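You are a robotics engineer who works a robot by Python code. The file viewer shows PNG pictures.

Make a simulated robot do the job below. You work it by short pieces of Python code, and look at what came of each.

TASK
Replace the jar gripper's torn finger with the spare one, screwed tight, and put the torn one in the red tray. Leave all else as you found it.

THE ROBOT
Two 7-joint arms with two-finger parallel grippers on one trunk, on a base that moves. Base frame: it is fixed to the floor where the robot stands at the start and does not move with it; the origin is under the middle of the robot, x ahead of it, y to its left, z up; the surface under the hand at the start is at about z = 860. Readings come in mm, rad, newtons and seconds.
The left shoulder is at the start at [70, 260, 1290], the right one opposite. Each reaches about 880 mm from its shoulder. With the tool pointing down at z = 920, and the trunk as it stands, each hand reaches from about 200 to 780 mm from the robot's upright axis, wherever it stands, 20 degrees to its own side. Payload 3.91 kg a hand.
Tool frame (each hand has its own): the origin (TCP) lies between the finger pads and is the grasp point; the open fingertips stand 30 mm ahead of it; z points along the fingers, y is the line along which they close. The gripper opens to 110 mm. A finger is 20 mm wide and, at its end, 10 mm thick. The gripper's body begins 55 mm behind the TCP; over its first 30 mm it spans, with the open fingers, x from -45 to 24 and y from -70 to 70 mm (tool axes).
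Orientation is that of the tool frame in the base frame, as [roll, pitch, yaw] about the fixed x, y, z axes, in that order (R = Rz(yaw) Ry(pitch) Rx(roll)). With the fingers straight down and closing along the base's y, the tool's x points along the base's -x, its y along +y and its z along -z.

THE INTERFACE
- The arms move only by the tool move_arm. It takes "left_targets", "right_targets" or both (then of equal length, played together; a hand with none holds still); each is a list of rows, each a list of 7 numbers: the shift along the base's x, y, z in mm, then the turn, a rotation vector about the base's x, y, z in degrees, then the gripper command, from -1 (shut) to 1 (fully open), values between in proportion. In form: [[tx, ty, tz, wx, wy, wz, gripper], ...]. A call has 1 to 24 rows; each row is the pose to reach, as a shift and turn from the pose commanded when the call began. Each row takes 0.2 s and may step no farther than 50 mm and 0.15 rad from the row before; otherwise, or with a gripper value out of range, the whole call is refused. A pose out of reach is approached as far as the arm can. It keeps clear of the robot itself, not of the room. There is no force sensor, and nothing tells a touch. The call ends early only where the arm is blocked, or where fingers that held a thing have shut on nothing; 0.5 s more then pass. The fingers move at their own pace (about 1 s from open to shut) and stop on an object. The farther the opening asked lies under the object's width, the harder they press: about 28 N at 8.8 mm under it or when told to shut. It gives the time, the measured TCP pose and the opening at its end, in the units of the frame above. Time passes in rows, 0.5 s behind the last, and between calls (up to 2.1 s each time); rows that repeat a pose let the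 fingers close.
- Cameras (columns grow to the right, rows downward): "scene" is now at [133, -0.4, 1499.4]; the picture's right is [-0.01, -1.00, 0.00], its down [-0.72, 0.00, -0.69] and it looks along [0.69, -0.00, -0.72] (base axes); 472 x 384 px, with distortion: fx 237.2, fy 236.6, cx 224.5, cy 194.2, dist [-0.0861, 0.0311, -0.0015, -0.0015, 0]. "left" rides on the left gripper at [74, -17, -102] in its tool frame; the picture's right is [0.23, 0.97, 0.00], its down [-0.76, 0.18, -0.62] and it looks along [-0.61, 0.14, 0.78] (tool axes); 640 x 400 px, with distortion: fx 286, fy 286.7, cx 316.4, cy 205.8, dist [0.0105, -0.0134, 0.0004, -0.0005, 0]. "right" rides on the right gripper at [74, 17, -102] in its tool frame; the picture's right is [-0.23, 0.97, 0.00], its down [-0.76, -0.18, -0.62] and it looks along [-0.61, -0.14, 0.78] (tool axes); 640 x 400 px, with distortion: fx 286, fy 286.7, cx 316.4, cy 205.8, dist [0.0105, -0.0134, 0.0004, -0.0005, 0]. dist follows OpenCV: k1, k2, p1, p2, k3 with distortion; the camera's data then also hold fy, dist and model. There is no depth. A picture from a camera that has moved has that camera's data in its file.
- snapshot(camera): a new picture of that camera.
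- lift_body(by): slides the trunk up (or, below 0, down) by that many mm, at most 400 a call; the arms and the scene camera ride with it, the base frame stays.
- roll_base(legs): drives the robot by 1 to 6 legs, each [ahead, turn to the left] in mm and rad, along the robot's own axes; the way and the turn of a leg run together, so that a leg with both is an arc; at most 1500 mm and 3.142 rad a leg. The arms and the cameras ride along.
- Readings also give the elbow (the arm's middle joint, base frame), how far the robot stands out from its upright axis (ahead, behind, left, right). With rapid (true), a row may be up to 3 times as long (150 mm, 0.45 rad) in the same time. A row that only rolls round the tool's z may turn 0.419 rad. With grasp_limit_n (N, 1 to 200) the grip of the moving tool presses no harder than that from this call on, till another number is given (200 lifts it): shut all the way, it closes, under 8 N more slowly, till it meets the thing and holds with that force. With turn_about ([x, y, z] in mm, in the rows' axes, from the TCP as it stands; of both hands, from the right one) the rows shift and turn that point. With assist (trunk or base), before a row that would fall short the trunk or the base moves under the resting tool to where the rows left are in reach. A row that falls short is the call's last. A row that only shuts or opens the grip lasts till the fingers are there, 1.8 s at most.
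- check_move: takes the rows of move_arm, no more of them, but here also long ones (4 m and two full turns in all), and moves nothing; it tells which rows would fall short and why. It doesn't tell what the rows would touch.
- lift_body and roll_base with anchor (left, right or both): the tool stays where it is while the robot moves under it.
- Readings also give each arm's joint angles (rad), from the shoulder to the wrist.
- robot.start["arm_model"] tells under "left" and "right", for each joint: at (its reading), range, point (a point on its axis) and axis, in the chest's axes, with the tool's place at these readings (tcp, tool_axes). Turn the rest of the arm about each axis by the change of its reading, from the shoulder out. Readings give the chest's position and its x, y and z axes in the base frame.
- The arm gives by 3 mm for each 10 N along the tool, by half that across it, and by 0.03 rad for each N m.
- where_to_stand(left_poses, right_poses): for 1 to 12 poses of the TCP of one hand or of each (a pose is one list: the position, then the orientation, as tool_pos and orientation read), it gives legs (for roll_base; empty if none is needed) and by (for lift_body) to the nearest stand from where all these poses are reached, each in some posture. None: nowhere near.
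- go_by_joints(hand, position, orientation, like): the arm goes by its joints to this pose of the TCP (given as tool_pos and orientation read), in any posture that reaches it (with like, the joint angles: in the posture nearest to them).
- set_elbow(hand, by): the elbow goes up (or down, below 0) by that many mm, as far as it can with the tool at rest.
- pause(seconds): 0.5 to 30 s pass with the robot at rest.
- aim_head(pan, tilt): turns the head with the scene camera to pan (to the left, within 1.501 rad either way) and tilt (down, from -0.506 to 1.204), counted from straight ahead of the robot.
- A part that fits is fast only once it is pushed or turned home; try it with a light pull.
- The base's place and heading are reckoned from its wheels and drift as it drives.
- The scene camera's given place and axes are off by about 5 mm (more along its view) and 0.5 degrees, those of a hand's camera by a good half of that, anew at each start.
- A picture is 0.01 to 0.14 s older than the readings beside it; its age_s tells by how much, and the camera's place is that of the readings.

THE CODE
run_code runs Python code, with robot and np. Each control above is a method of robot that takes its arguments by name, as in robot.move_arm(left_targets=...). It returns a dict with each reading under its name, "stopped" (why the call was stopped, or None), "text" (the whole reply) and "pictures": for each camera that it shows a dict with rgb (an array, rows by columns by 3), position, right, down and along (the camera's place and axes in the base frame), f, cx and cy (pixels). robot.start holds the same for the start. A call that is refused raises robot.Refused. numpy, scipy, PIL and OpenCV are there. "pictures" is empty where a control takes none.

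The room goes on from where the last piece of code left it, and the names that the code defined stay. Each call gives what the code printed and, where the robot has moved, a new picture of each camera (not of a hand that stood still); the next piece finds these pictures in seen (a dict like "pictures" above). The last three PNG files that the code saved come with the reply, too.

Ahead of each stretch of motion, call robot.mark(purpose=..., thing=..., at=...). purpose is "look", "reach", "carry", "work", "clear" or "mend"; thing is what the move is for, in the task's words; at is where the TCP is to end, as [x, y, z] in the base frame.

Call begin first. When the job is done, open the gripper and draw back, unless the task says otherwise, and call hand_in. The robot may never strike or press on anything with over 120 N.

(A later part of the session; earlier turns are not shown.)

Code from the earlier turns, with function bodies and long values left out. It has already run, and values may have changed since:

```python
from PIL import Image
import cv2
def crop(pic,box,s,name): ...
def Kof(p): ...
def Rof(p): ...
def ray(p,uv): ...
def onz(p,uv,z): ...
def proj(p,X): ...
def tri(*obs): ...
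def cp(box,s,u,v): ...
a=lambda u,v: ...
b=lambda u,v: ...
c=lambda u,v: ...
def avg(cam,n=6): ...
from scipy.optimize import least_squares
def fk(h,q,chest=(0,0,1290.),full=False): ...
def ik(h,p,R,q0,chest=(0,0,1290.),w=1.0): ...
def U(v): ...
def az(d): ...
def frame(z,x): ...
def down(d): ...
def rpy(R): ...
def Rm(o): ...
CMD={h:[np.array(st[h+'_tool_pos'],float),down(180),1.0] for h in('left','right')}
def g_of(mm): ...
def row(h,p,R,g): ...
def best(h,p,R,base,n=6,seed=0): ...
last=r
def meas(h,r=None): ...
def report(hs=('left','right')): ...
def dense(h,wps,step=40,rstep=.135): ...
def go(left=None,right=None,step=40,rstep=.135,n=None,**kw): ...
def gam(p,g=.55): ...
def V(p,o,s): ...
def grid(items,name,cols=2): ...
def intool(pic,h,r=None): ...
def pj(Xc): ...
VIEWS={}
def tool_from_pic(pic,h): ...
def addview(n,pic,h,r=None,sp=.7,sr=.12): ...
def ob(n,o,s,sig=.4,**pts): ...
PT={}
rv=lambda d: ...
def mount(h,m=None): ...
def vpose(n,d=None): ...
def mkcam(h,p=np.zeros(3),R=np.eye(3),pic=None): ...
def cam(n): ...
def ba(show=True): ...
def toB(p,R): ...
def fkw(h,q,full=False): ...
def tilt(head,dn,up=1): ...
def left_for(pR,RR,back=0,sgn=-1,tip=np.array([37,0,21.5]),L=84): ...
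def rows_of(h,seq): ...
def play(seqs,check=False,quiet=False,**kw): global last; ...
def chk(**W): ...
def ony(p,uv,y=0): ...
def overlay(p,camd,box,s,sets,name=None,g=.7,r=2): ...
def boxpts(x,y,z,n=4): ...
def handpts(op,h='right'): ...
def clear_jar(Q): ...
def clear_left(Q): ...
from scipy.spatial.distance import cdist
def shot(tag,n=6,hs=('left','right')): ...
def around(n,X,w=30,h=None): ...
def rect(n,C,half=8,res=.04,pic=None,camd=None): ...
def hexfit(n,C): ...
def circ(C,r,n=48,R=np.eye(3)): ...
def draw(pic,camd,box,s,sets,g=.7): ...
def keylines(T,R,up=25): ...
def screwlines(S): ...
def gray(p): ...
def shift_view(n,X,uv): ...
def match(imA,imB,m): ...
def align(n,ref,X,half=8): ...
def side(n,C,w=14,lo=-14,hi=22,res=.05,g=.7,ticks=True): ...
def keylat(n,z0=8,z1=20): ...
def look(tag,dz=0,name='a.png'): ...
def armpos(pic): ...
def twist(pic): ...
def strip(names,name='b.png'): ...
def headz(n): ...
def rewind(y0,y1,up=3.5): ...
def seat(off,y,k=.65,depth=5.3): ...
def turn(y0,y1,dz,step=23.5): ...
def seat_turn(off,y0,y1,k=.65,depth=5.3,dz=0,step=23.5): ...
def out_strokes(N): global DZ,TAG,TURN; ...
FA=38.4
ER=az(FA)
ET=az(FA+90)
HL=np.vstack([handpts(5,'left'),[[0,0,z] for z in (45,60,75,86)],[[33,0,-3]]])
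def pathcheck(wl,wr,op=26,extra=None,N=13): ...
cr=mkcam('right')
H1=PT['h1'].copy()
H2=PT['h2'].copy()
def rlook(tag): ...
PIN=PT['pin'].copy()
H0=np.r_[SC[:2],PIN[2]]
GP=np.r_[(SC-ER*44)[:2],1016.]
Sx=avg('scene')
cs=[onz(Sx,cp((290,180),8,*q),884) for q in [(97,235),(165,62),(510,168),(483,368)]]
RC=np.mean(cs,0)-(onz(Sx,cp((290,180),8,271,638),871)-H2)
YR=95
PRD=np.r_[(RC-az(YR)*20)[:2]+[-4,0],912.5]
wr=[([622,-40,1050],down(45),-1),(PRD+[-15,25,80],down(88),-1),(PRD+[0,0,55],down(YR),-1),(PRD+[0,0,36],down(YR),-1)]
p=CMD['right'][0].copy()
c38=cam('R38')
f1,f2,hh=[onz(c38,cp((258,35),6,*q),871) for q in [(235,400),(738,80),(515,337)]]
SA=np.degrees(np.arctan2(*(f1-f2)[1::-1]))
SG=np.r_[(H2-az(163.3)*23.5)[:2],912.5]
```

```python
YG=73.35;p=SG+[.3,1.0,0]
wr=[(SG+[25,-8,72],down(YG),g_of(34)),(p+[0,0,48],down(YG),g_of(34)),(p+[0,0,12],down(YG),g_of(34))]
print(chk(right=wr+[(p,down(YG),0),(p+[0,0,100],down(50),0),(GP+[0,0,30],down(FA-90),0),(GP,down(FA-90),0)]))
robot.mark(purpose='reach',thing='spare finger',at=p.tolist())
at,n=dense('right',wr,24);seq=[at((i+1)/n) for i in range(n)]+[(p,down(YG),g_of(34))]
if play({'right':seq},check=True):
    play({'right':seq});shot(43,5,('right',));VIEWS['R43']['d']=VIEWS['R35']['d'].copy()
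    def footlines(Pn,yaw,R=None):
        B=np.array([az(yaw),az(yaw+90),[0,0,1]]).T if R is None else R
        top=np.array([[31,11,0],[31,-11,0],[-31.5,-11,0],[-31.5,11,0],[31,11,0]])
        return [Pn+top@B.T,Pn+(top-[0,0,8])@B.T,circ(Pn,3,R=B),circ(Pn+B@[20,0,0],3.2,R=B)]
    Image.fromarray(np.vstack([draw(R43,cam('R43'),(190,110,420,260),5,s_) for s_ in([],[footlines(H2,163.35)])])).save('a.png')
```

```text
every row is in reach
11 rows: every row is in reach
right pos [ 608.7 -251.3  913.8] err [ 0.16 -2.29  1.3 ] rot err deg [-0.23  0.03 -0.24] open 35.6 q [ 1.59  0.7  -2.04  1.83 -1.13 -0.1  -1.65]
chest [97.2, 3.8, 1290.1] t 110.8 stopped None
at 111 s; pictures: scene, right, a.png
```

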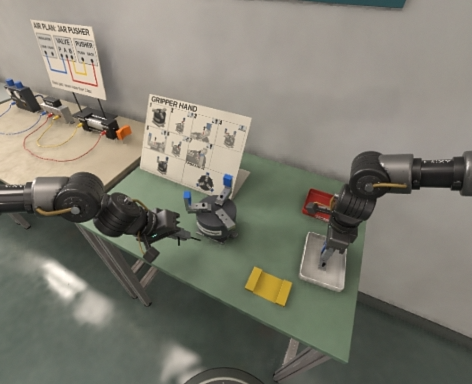

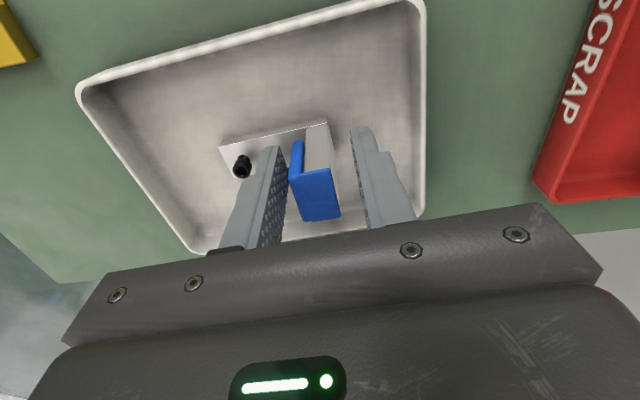

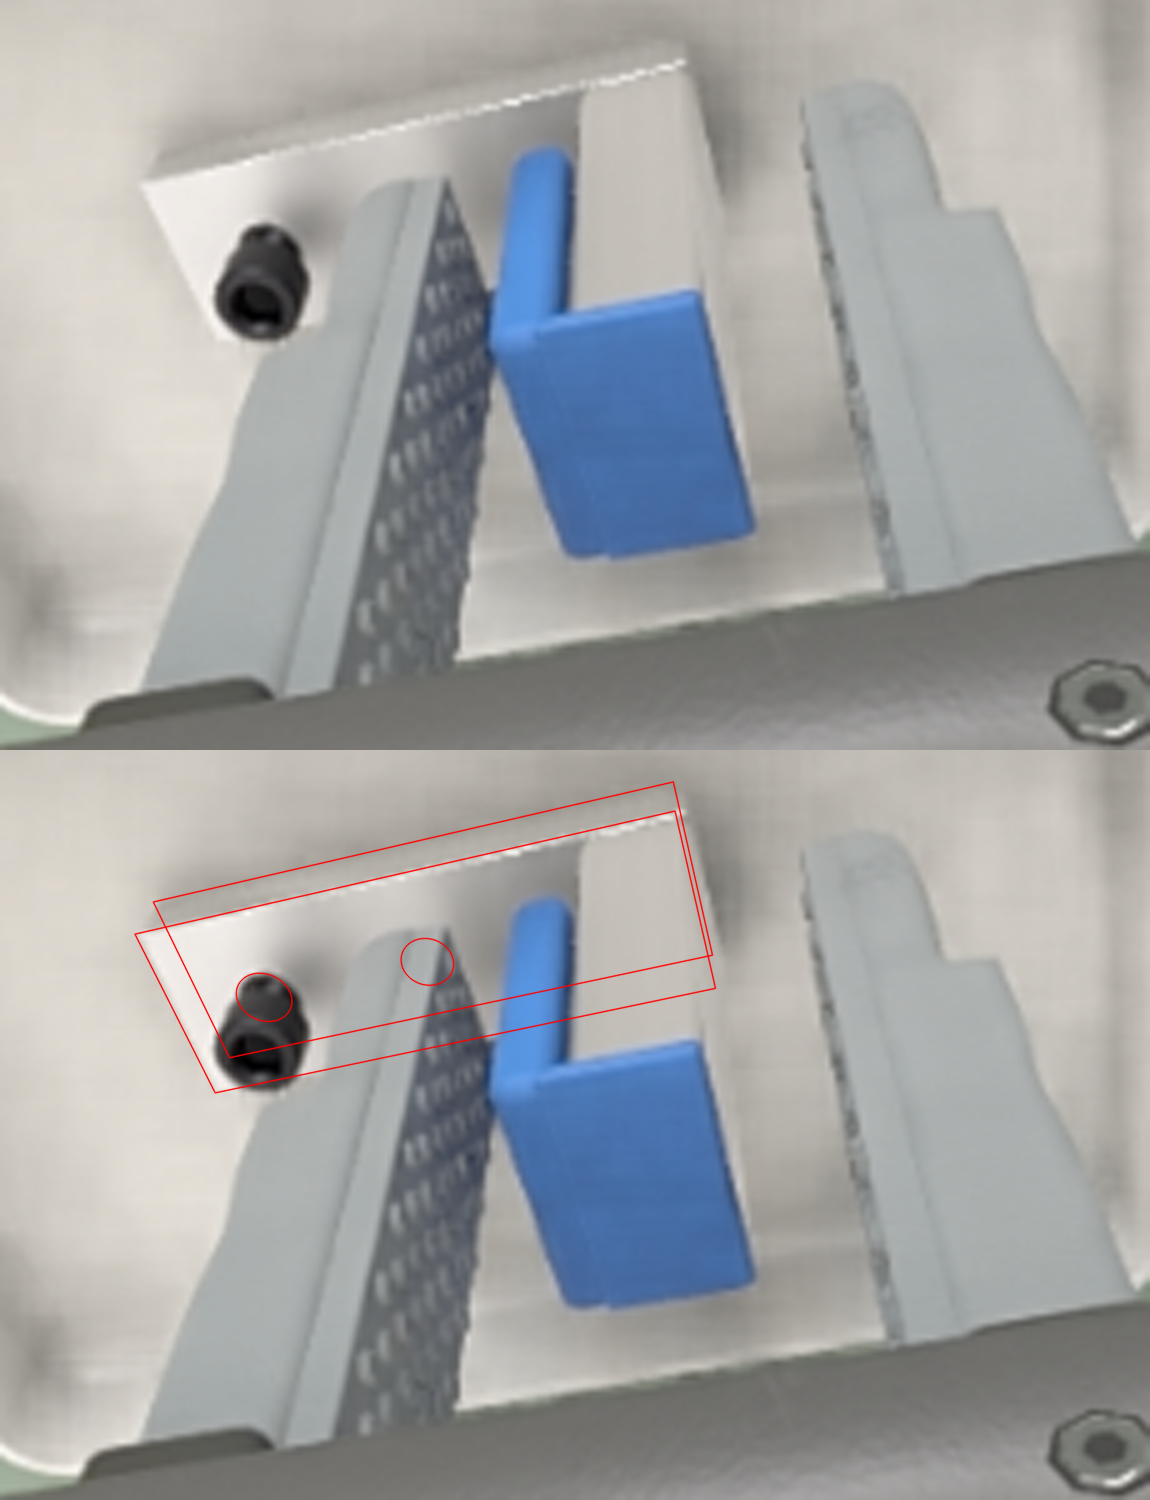

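```python
p=CMD['right'][0].copy()
play({'right':[(p,down(YG),-1)]});shot(44,4,('right',))
if 11<last['right_opening']<18:
    robot.mark(purpose='carry',thing='spare finger',at=(p+[0,0,50]).tolist())
    play({'right':[(p+[0,0,z],down(YG),-1) for z in (3,8,17,32,50)]});shot(45,5,('right',))
    grid([(gam(R44,.8),(190,100,400,240),5),(gam(R45,.8),(190,100,400,240),5)],'a.png',1)
```

```text
right pos [ 608.9 -251.3  913.6] err [ 0.36 -2.29  1.1 ] rot err deg [-0.23  0.03 -0.24] open 17.4 q [ 1.59  0.7  -2.04  1.83 -1.13 -0.1  -1.65]
chest [97.3, 3.7, 1290.1] t 111.6 stopped None
right pos [ 607.4 -249.7  960.4] err [-1.14 -0.69 -2.1 ] rot err deg [-0.23  0.03 -0.24] open 17.4 q [ 1.69  0.73 -2.    1.9  -1.21 -0.03 -1.6 ]
chest [97.3, 3.7, 1290.1] t 113.1 stopped None
at 113 s; pictures: scene, right, a.png
```

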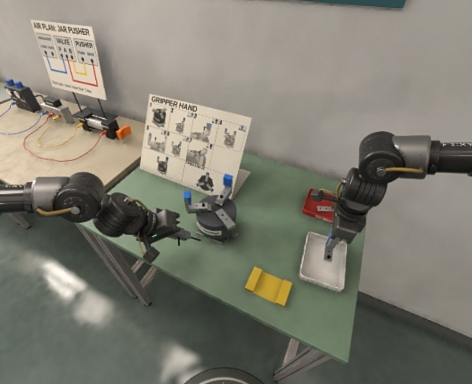

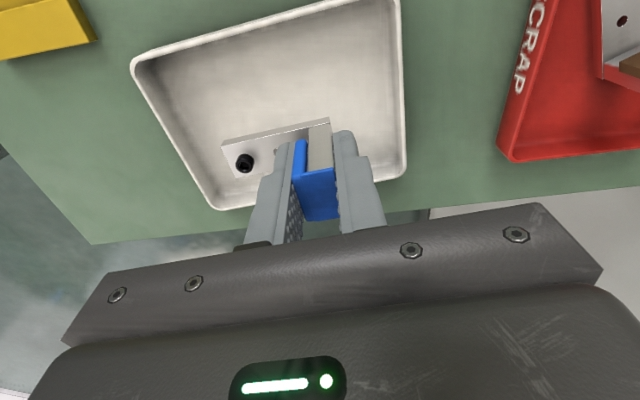

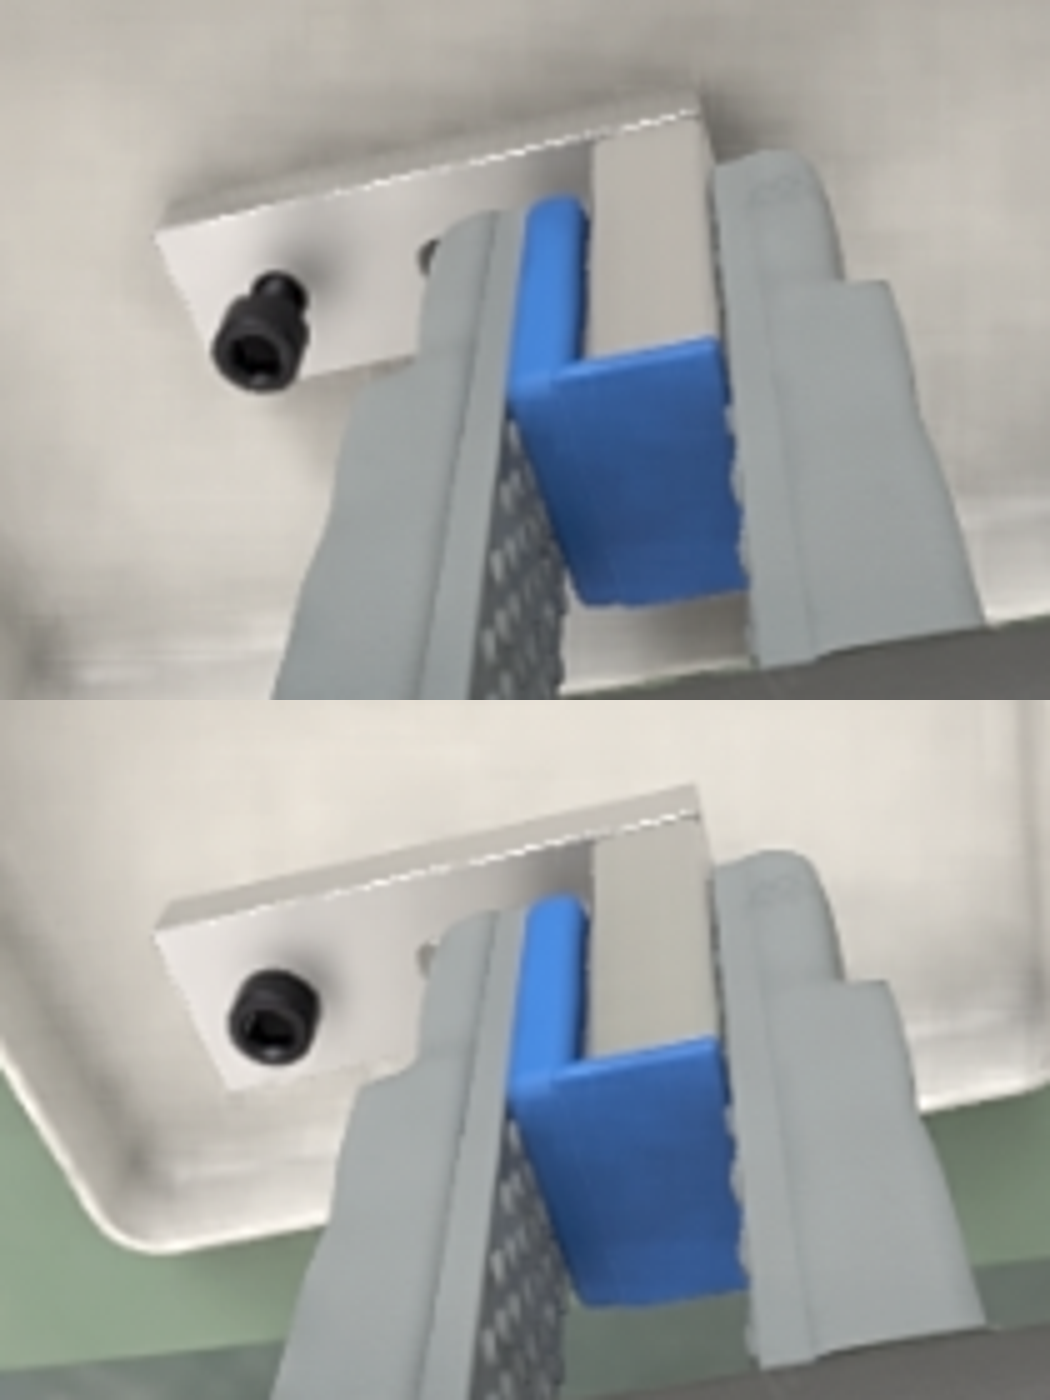

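```python
fz=42.5;cn=[onz(cr,cp((190,100),5,*q),fz) for q in [(155,235),(697,116),(230,392),(280,297)]];print(cn,np.linalg.norm(cn[0]-cn[1]),np.linalg.norm(cn[0]-cn[2]))
fx=U(cn[0]-cn[1]);FR=np.array([fx,np.cross([0,0,-1],fx),[0,0,-1]]).T;FP=(cn[0]+cn[2])/2-fx*30.7;print(FP,FR)
YJ=FA-90+np.degrees(np.arctan2(fx[0],-fx[1]));print(YJ,down(YJ)@fx,ER)
p=PIN+[0,0,15]-down(YJ)@FP+[.3,.9,0];print(p)
wr=[([605,-150,1035],down(25),-1),([610,-20,1058],down(-35),-1),(p+[0,0,22],down(YJ),-1),(p+[0,0,6],down(YJ),-1)]
at,n=dense('right',wr,22);seq=[at((i+1)/n) for i in range(n)]+[(p,down(YJ),-1)]
Q=np.vstack([handpts(18)@R_.T+p_ for p_,R_,g_ in seq]);print(cdist(Q,HL@CMD['left'][1].T+CMD['left'][0]).min())
robot.mark(purpose='carry',thing='spare finger',at=(p-[0,0,15]).tolist())
if play({'right':seq},check=True):
    play({'right':seq});shot(46)
    for n,ref in(('L46','L31'),('R46','R31')): VIEWS[n]['d']=VIEWS[ref]['d'].copy()
    crop(gam(R46,.8),(180,80,370,210),7,'a.png');crop(gam(L46,.7),(80,60,220,210),8,'b.png')
```

```text
[array([  9.99, -54.17,  42.5 ]), array([ 9.92,  8.44, 42.5 ]), array([-11.66, -54.34,  42.5 ]), array([ -0.65, -43.39,  42.5 ])] 62.61410460111688 21.649699893474512
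[ -0.87 -23.55  42.5 ] [[ 0. -1.  0.]
 [-1. -0.  0.]
 [ 0. -0. -1.]]
-51.53972909262045 [0.78 0.62 0.  ] [0.78 0.62 0.  ]
[ 620.45   34.69 1031.85]
65.30351366151777
19 rows: every row is in reach
right pos [ 620.2   32.6 1030.3] err [-0.25 -2.09 -1.55] rot err deg [ 0.11  0.04 -0.03] open 17.4 q [ 1.83  0.01 -1.98  1.54 -1.17  0.27  0.96]
chest [98.2, 4.5, 1289.6] t 117.7 stopped None
at 118 s; pictures: scene, right, a.png, b.png
```

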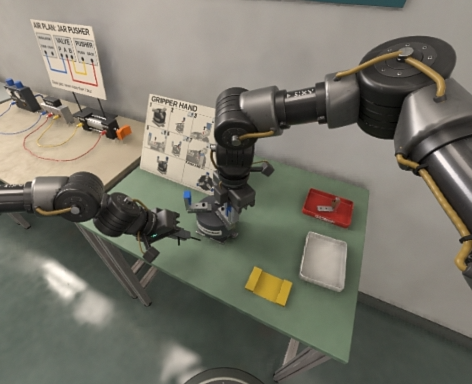

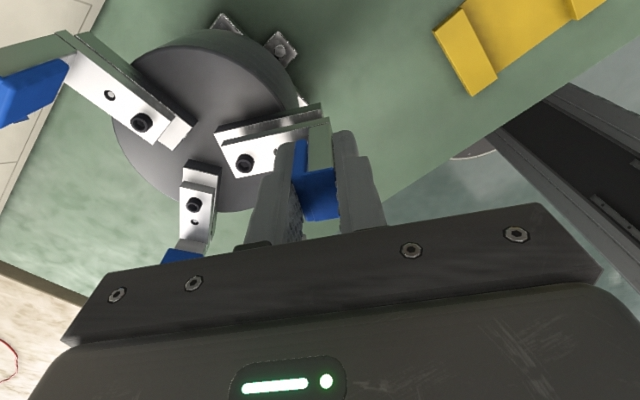

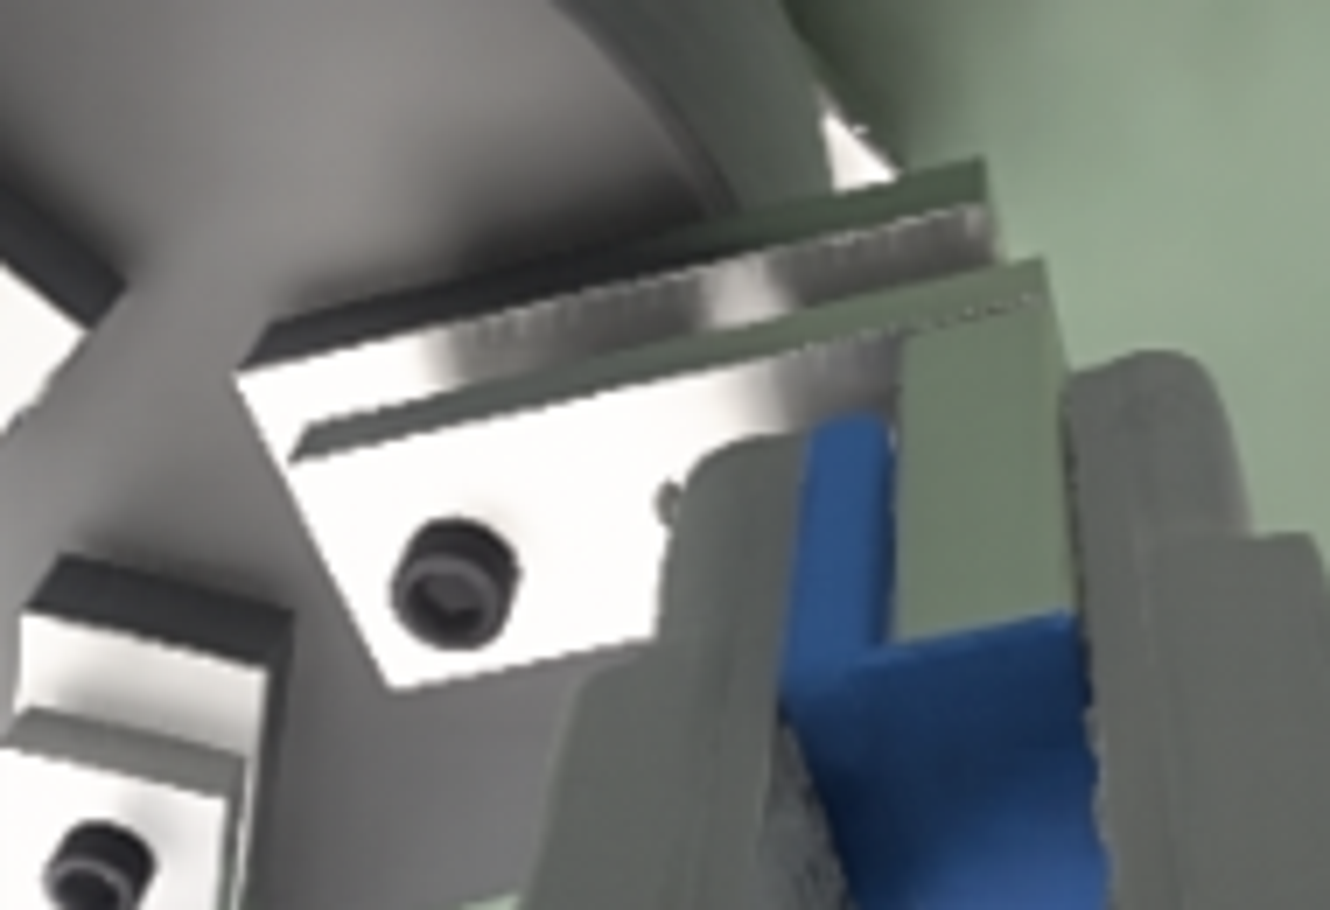

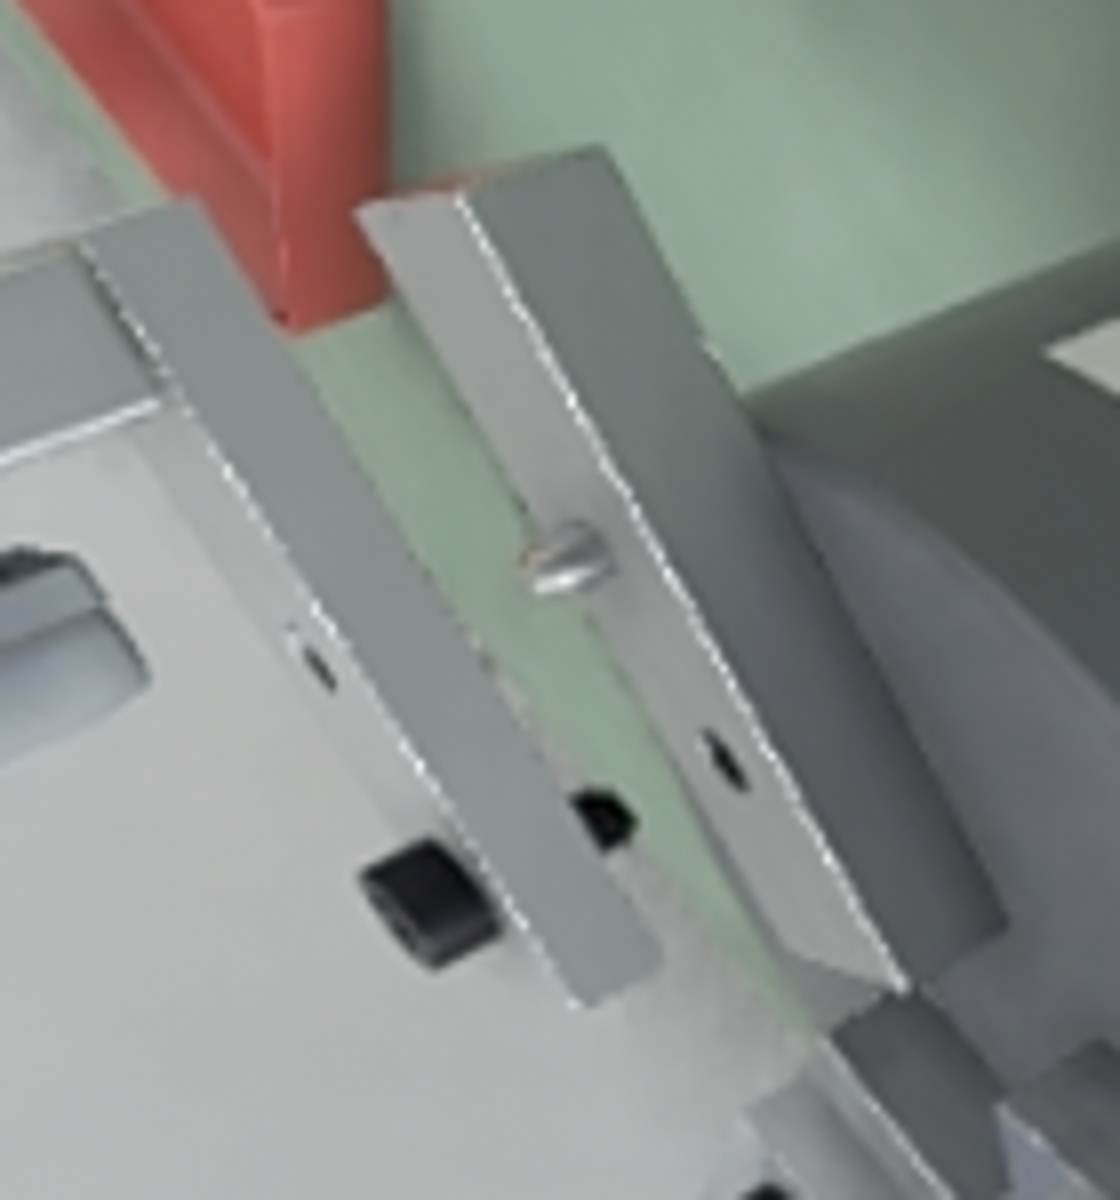

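```python
BJ=np.array([ER,ET,[0,0,1]]).T;TH=H0-[0,0,8]
print('L31 check',proj(cam('L31'),[PIN+BJ@x for x in([-31.8,11,0],[-31.8,11,-8],[0,0,0],[30.7,11,0])])-[cp((48,74),7,*q) for q in[(487,57),(587,20),(664,415),(884,719)]])
shift_view('L46',TH,cp((80,60),8,724,762));print(VIEWS['L46']['d'],'j2 res',proj(cam('L46'),PT['j2'])-cp((80,60),8,906,992),'lab2',proj(cam('L46'),PT['lab2'])-cp((80,60),8,1046,352),'pin base',proj(cam('L46'),PIN-[0,0,8])-cp((80,60),8,592,549))
shift_view('R46',PT['j1'],cp((180,80),7,233,375));print(VIEWS['R46']['d'])
JO=onz(cam('R46'),cp((180,80),7,988,205),966.3);print('jaw outer',BJ.T@(JO-PIN),BJ.T@(PT['j1']-PIN),BJ.T@(PT['j2']-PIN),BJ.T@(tri((cam('R46'),cp((180,80),7,988,205)),(cam('L46'),cp((80,60),8,354,210)))[0]-PIN))
FOBS_R=[([30.7,-11,0],(288,466)),([30.7,11,0],(391,690)),([-31.8,-11,0],(1045,298)),([-31.8,-11,-8],(1043,257)),([30.7,-11,-8],(305,428))]
def fitfoot(Ln,Rn,obsL):
    O=[(cam(Ln),np.array(X,float),np.array(cp((80,60),8,*q))) for X,q in obsL]+[(cam(Rn),np.array(X,float),np.array(cp((180,80),7,*q))) for X,q in FOBS_R]
    f=lambda x:np.concatenate([proj(c_,PIN+BJ@(x[:3]+rv(x[3:])@X))-uv for c_,X,uv in O]+[x[3:4]*.5])
    s=least_squares(f,np.zeros(6));print('offset r,t,z',s.x[:3],'rot',s.x[3:],'res',s.fun.round(1));return s.x
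x=fitfoot('L46','R46',[([30.7,11,0],(582,1008)),([30.7,11,-8],(665,962)),([-31.8,11,0],(80,238)),([-31.8,11,-8],(195,198)),([0,0,0],(313,660))])
pR,RR=vpose('R46');print('by tool',BJ.T@(pR+RR@FP-PIN))
```

```text
L31 check [[ 0.63 -0.91]
 [ 0.11  0.03]
 [-0.08 -0.02]
 [-0.34 -0.3 ]]
[ 0.46  0.6   0.26 -0.01 -0.01  0.  ] j2 res [-0.41 -0.04] lab2 [-0.01  0.3 ] pin base [ 1.04 -0.08]
[-0.37  1.05  0.27  0.02 -0.    0.01]
jaw outer [-28.22 -11.68  -8.05] [ 41.47 -11.86  -8.07] [41.6  11.84 -7.91] [-28.22 -11.68  -8.04]
offset r,t,z [-0.88 -1.17 15.2 ] rot [-0.06 -0.21  0.07] res [-0.2  0.5  0.6  0.1 -0.4 -0.2  0.3 -0.  -0.1 -0.2 -0.7  0.3  0.3  0.3  0.2 -0.  -0.  -0.   0.4 -0.7 -0. ]
by tool [-0.5  -0.6  14.11]
at 118 s; pictures: none, as the robot has not moved
```

```python
p=CMD['right'][0]+BJ@[.7,.95,-7.3]
robot.mark(purpose='carry',thing='spare finger',at=p.tolist())
go(right=[(p,down(YJ),-1)],n=2)
def track(picA,picB,uv,w=7,guess=(0,0),m=5):
    f=lambda pic,c_,h_:cv2.warpAffine(gray(pic),np.array([[.1,0,c_[0]-h_],[0,.1,c_[1]-h_]]),(20*h_+1,20*h_+1),flags=cv2.INTER_CUBIC|cv2.WARP_INVERSE_MAP)
    c2=np.array(uv)+guess;r=cv2.matchTemplate(f(picB,c2,w+m),f(picA,uv,w),cv2.TM_CCOEFF_NORMED);j,i=np.unravel_index(r.argmax(),r.shape);return c2+[i/10-m,j/10-m],round(float(r.max()),2)
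def flook(tag,zguess):
    shot(tag);Ln,Rn='L%d'%tag,'R%d'%tag
    for n,ref in((Ln,'L46'),(Rn,'R46')): VIEWS[n]['d']=VIEWS[ref]['d'].copy()
    uv,s1=track(L46,VIEWS[Ln]['pic'],proj(cam('L46'),PT['lab2']));shift_view(Ln,PT['lab2'],uv)
    u0=proj(cam('R46'),PT['j1']);uv,s2=track(R46,VIEWS[Rn]['pic'],u0,5,proj(cam(Rn),PT['j1'])-u0);shift_view(Rn,PT['j1'],uv)
    pR,RR=vpose(Rn);print(s1,s2,'by tool',BJ.T@(pR+RR@FP-PIN))
    crop(gam(VIEWS[Rn]['pic'],.8),(180,80,370,210),5,'a.png');crop(gam(VIEWS[Ln]['pic'],.7),(80,60,220,210),8,'b.png')
flook(47,8)
```

```text
right pos [ 620.2   34.6 1024.7] err [-0.21 -1.27  0.15] rot err deg [ 0.11  0.04 -0.14] open 17.4 q [ 1.81  0.   -1.99  1.52 -1.16  0.26  0.96]
chest [98.4, 4.5, 1289.6] t 118.4 stopped None
1.0 0.99 by tool [ 1.46 -0.43  7.36]
at 118 s; pictures: scene, right, a.png, b.png
```

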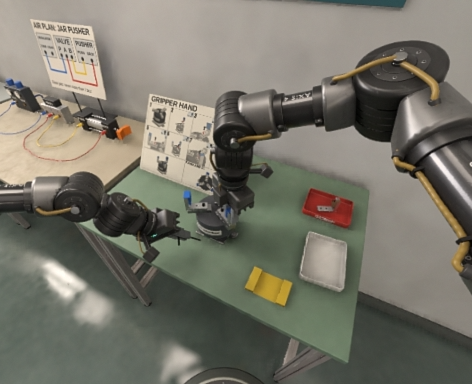

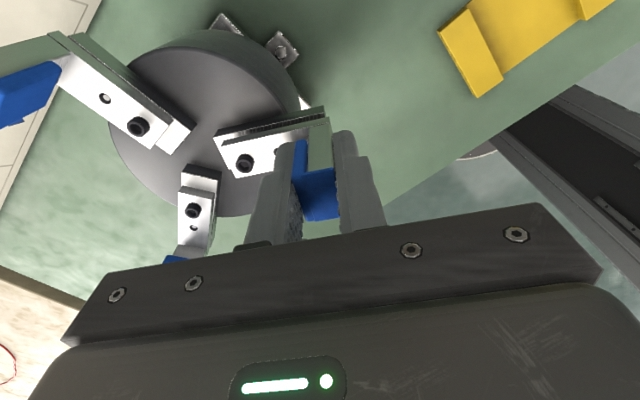

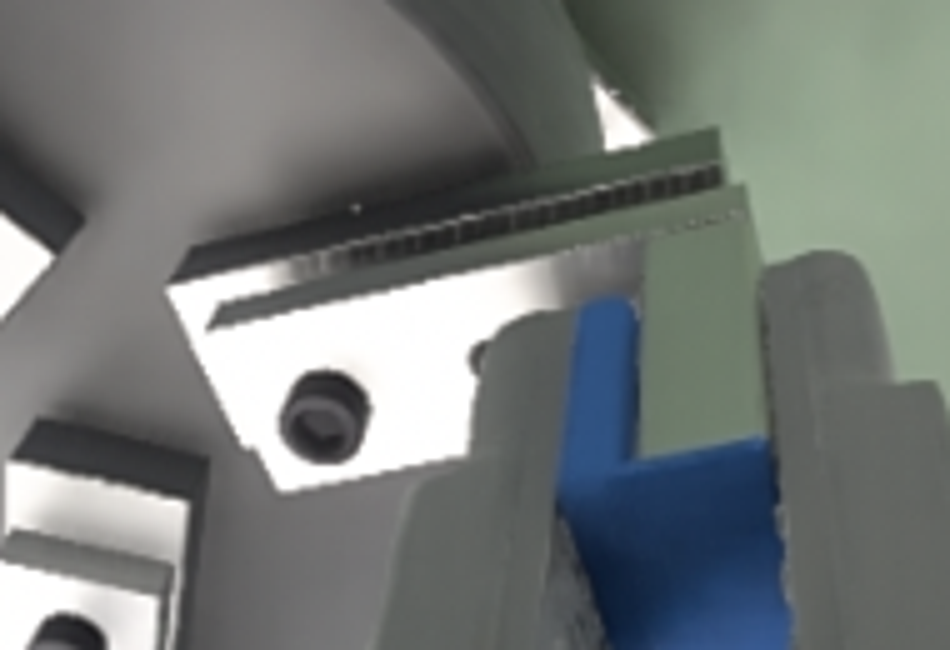

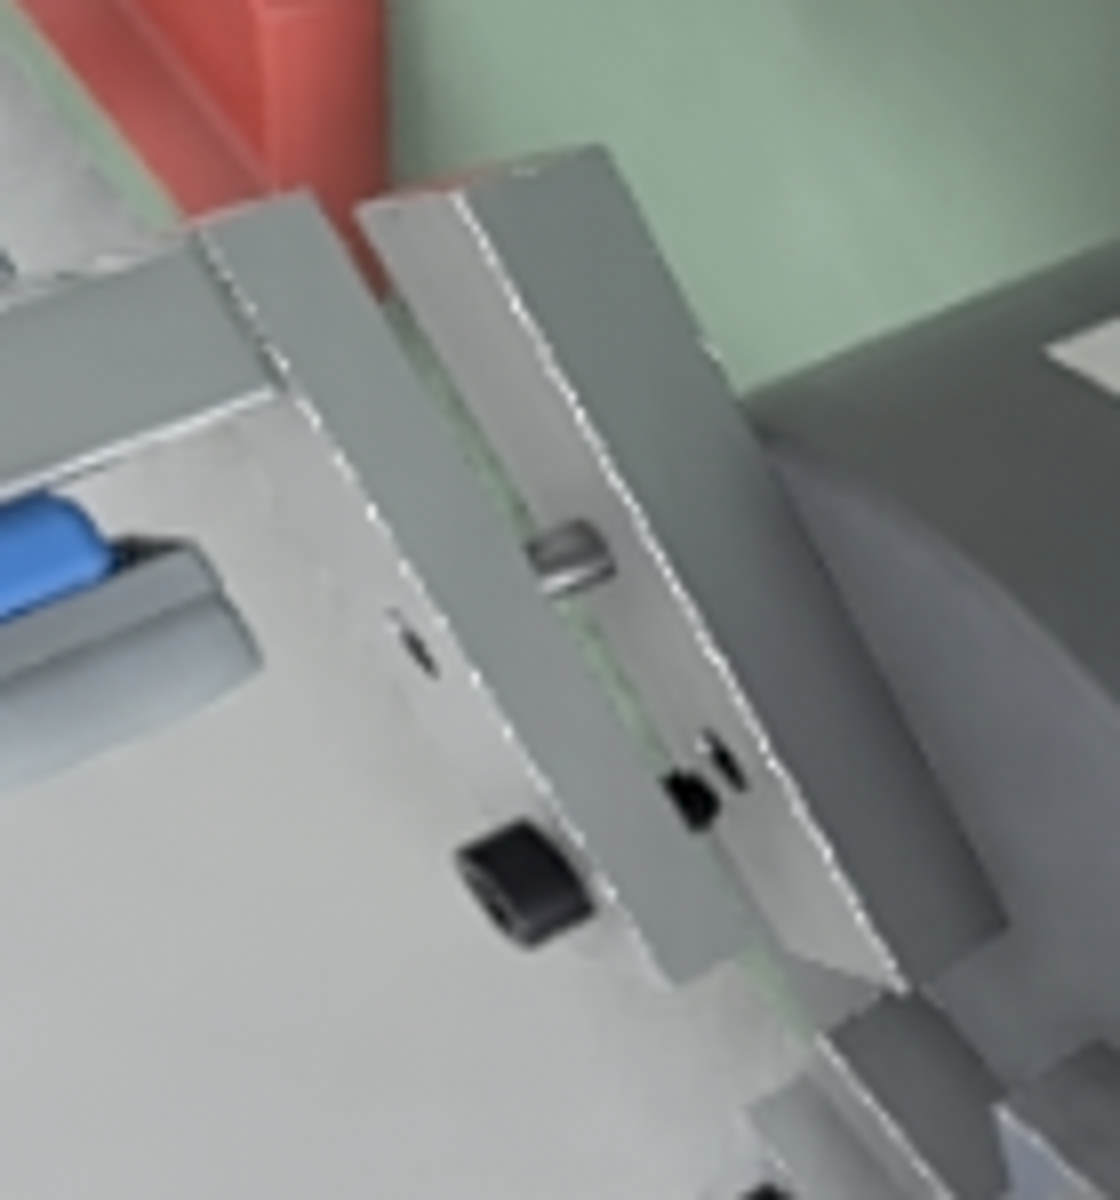

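```python
print(proj(cam('R47'),[PT['j1'],JO])-[cp((180,80),5,164,288),cp((180,80),5,722,160)])
x=fitfoot('L47','R47',[([30.7,11,0],(673,989)),([30.7,11,-8],(757,945)),([-31.8,11,0],(195,226)),([-31.8,11,-8],(308,187)),([0,0,0],(414,645))])
```

```text
[[ 0.17 -0.12]
 [ 0.03  0.48]]
offset r,t,z [ 1.08 -0.92  8.34] rot [0.06 0.01 0.21] res [-0.2 -0.1 -0.1 -0.5  0.1  0.5  0.3  0.7 -0.1 -0.2 -0.5  0.4  0.5  0.4  0.1 -0.1 -0.1 -0.1  0.6 -0.6  0. ]
at 118 s; pictures: none, as the robot has not moved
```

```python
p=CMD['right'][0]+BJ@[-.95,.8,-1.3]
go(right=[(p,down(YJ),-1)],n=1);flook(48,7)
def autofoot(tag,ref=47,pts=[([30.7,11,0],(673,989)),([-31.8,11,0],(195,226)),([0,0,0],(414,645))]):
    Ln='L%d'%tag;pR,RR=vpose('R%d'%tag);p0,R0_=vpose('R%d'%ref);d=(pR+RR@FP)-(p0+R0_@FP);obs=[]
    for X,q in pts[1:]:
        W=PIN+BJ@X;g=proj(cam(Ln),W+d)-proj(cam(Ln),W);uv,s=track(VIEWS['L%d'%ref]['pic'],VIEWS[Ln]['pic'],np.array(cp((80,60),8,*q))+([8,17] if X[0]<-1 else 0),5,g,3)
        uv=uv-([8,17] if X[0]<-1 else 0);obs.append((X,tuple((uv-[80,60]+.5)*8-.5)));print(s,np.array(obs[-1][1]))
    return fitfoot(Ln,'R%d'%tag,obs)
x=autofoot(48)
```

```text
right pos [ 619.6   35.9 1022.9] err [ 0.43 -0.   -0.35] rot err deg [ 0.11  0.04 -0.03] open 17.4 q [ 1.81  0.   -1.99  1.53 -1.16  0.26  0.96]
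chest [98.3, 4.5, 1289.6] t 118.9 stopped None
1.0 0.99 by tool [ 0.88 -0.05  6.81]
0.84 [205.72 217.18]
0.97 [422.82 634.99]
offset r,t,z [ 0.58 -0.47  7.61] rot [ 0.22 -0.29  0.12] res [ 0.2  0.3 -0.2 -0.1 -0.6  0.3  0.4  0.3  0.1 -0.  -0.1  0.   0.5 -0.6  0.1]
at 119 s; pictures: scene, a.png, b.png
```

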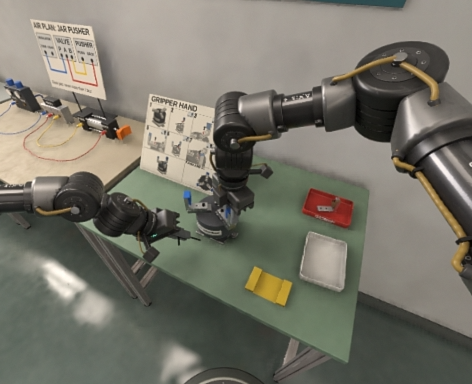

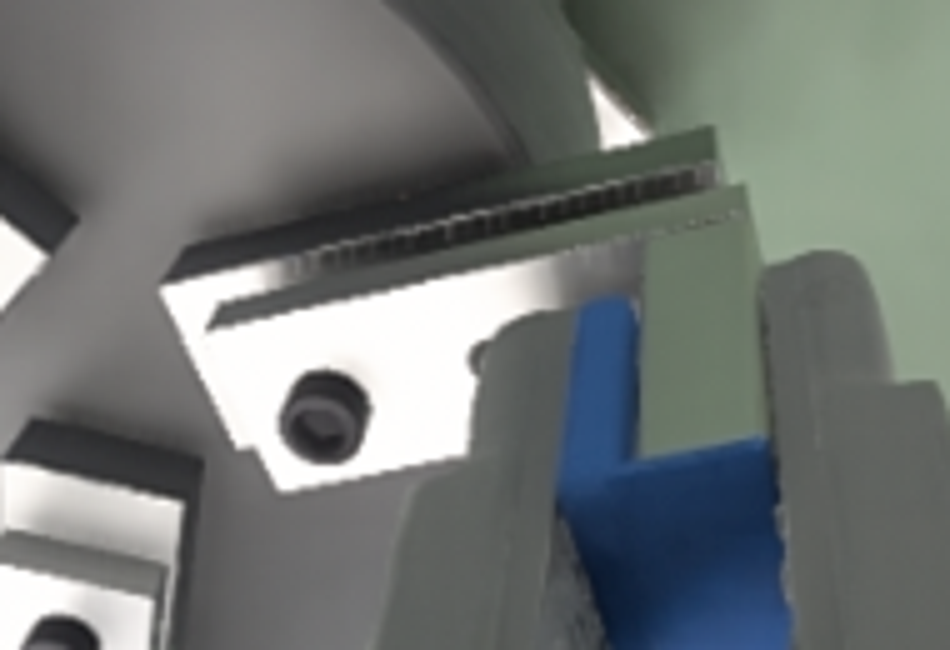

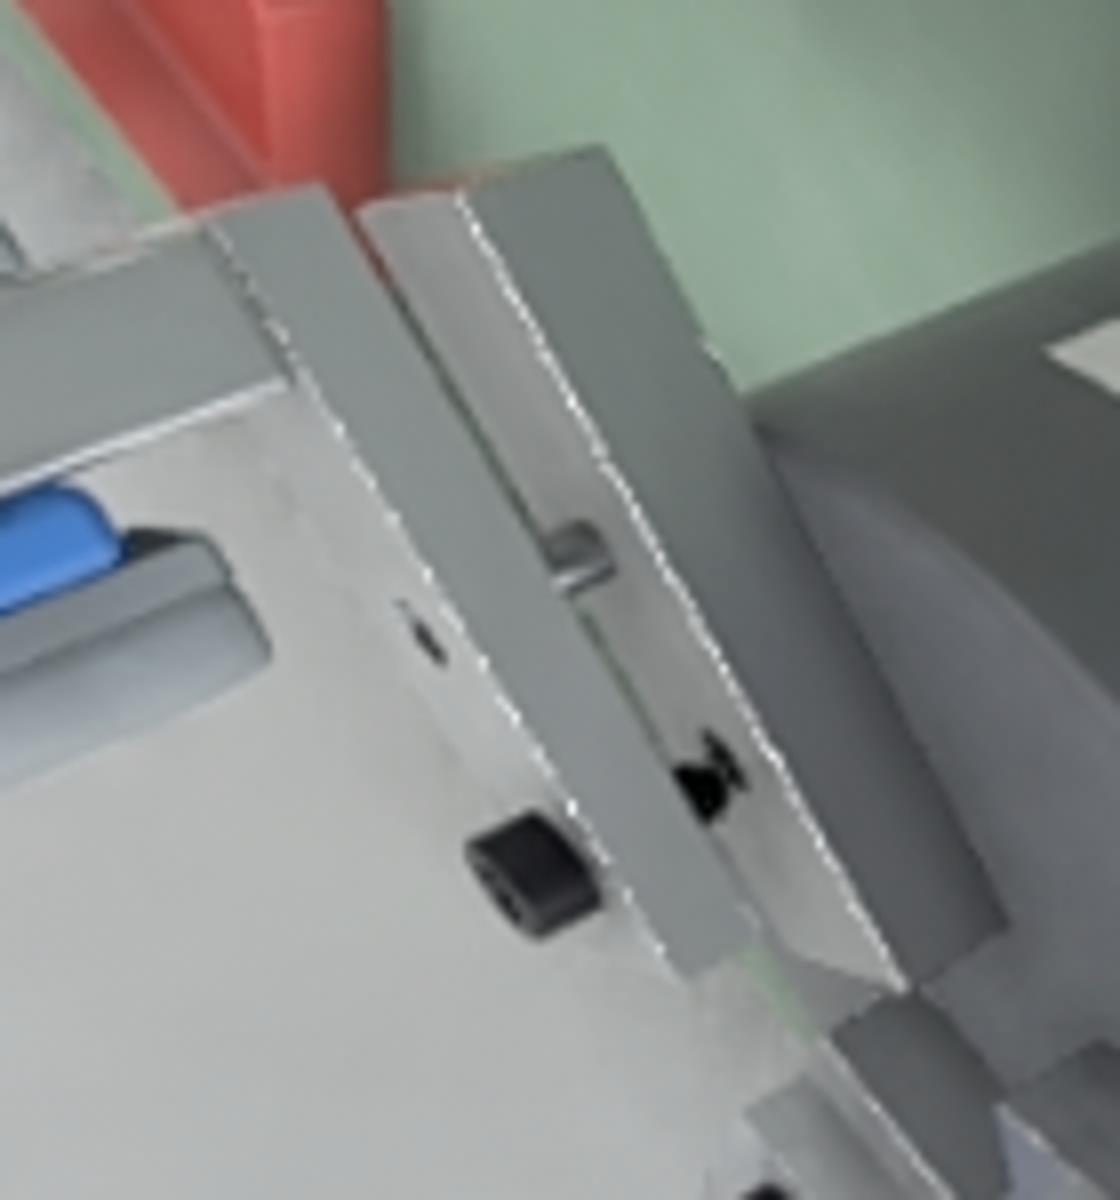

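```python
p=CMD['right'][0]+BJ@[-.55,.4,0]
robot.mark(purpose='work',thing='spare finger onto the pin',at=(p+[0,0,-8]).tolist())
play({'right':[(p+[0,0,z],down(YJ),-1) for z in (-.8,-2,-3.5,-5.5,-7.5)]});flook(49,0)
```

```text
right pos [ 620.1   35.1 1016.3] err [ 1.61 -0.78  0.55] rot err deg [ 0.14 -0.08 -0.14] open 17.4 q [ 1.8   0.   -1.99  1.53 -1.16  0.24  0.96]
chest [98.4, 4.5, 1289.6] t 120.3 stopped None
1.0 1.0 by tool [ 0.35  1.21 -0.03]
at 120 s; pictures: scene, right, a.png, b.png
```

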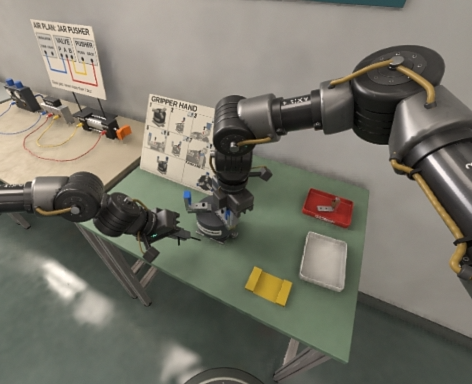

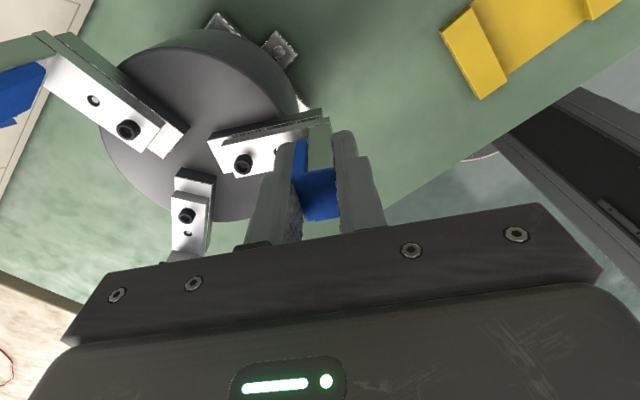

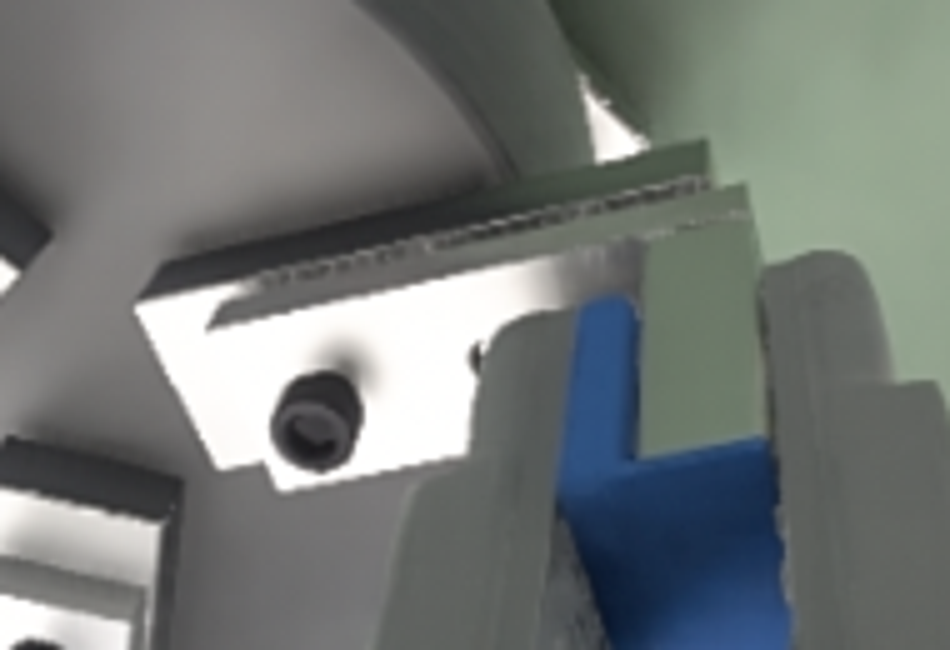

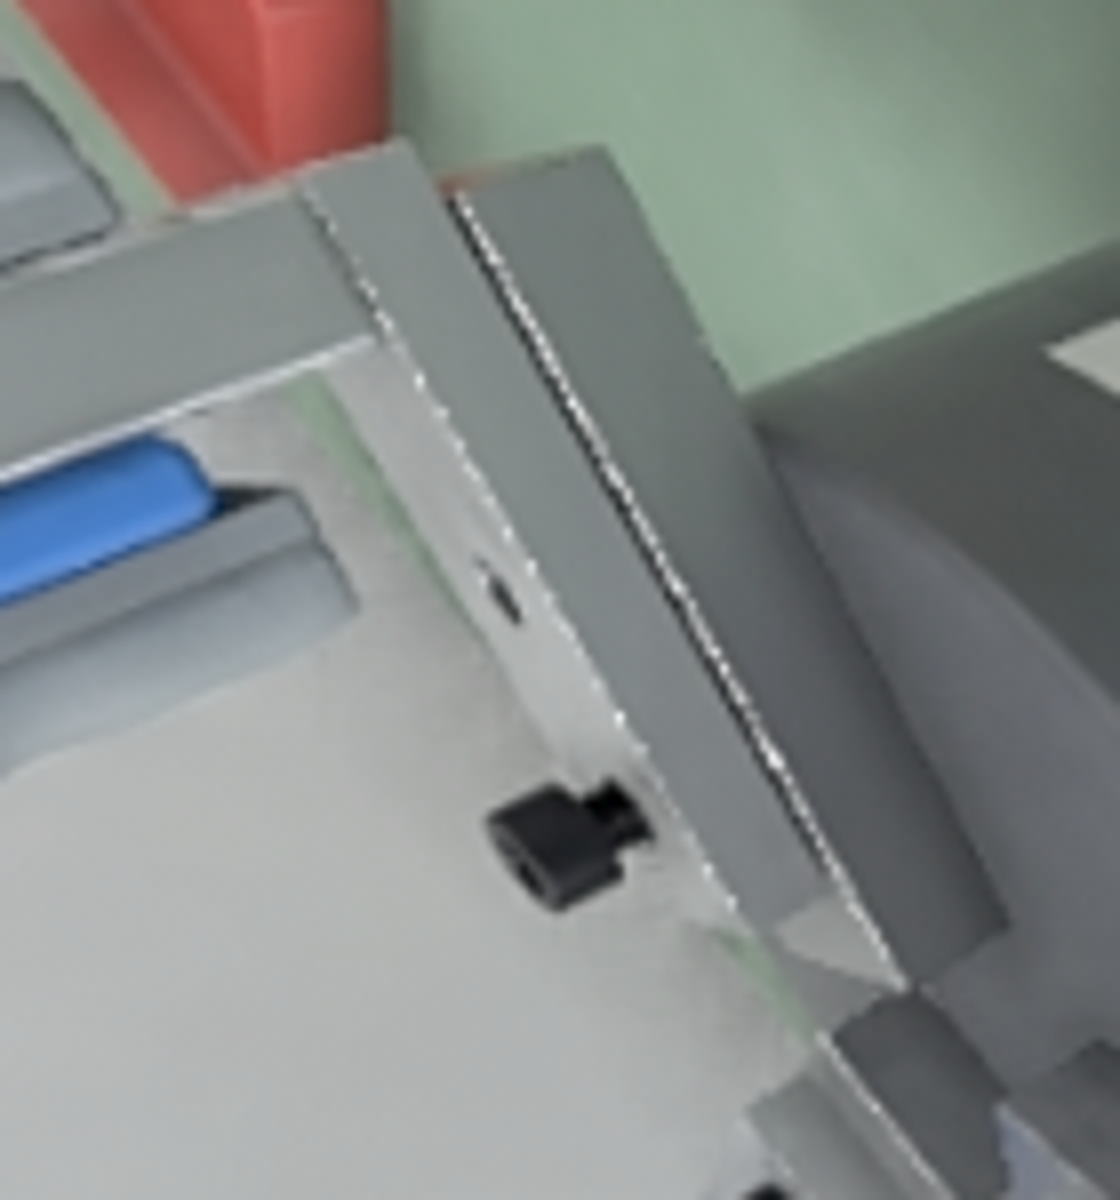

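```python
x=fitfoot('L49','R49',[([30.7,11,0],(757,940)),([-31.8,11,0],(290,178)),([-31.8,11,-8],(403,137)),([0,0,0],(497,593))])
p=CMD['right'][0]+BJ@[-x[0]*.7,-x[1]*.7,-2.2]
robot.mark(purpose='work',thing='press the spare finger home',at=p.tolist())
play({'right':[(p,down(YJ),-1)]});flook(50,0);x=autofoot(50,49,[None,([-31.8,11,0],(290,178)),([0,0,0],(497,593))])
```

```text
offset r,t,z [-0.04  0.63  1.17] rot [-0.18  0.43  0.43] res [-0.6 -0.5  0.3  0.2 -0.1  0.8  0.1  0.1 -0.5  0.4  0.7  0.3  0.  -0.  -0.  -0.1  0.8 -0.7 -0.1]
right pos [ 618.7   35.  1016. ] err [-0.08 -0.55  2.45] rot err deg [ 0.11  0.04 -0.14] open 17.4 q [ 1.8   0.   -1.99  1.52 -1.16  0.25  0.96]
chest [97.8, 4.4, 1289.6] t 120.7 stopped None
1.0 0.99 by tool [ 0.33  1.21 -0.78]
0.84 [305.86 178.3 ]
0.92 [510.37 589.74]
offset r,t,z [-0.07  0.6   0.47] rot [0.24 0.19 0.2 ] res [ 0.2  0.2 -0.1  0.3 -0.7  0.3  0.4  0.4  0.1 -0.1  0.  -0.   0.6 -0.7  0.1]
at 121 s; pictures: scene, a.png, b.png
```

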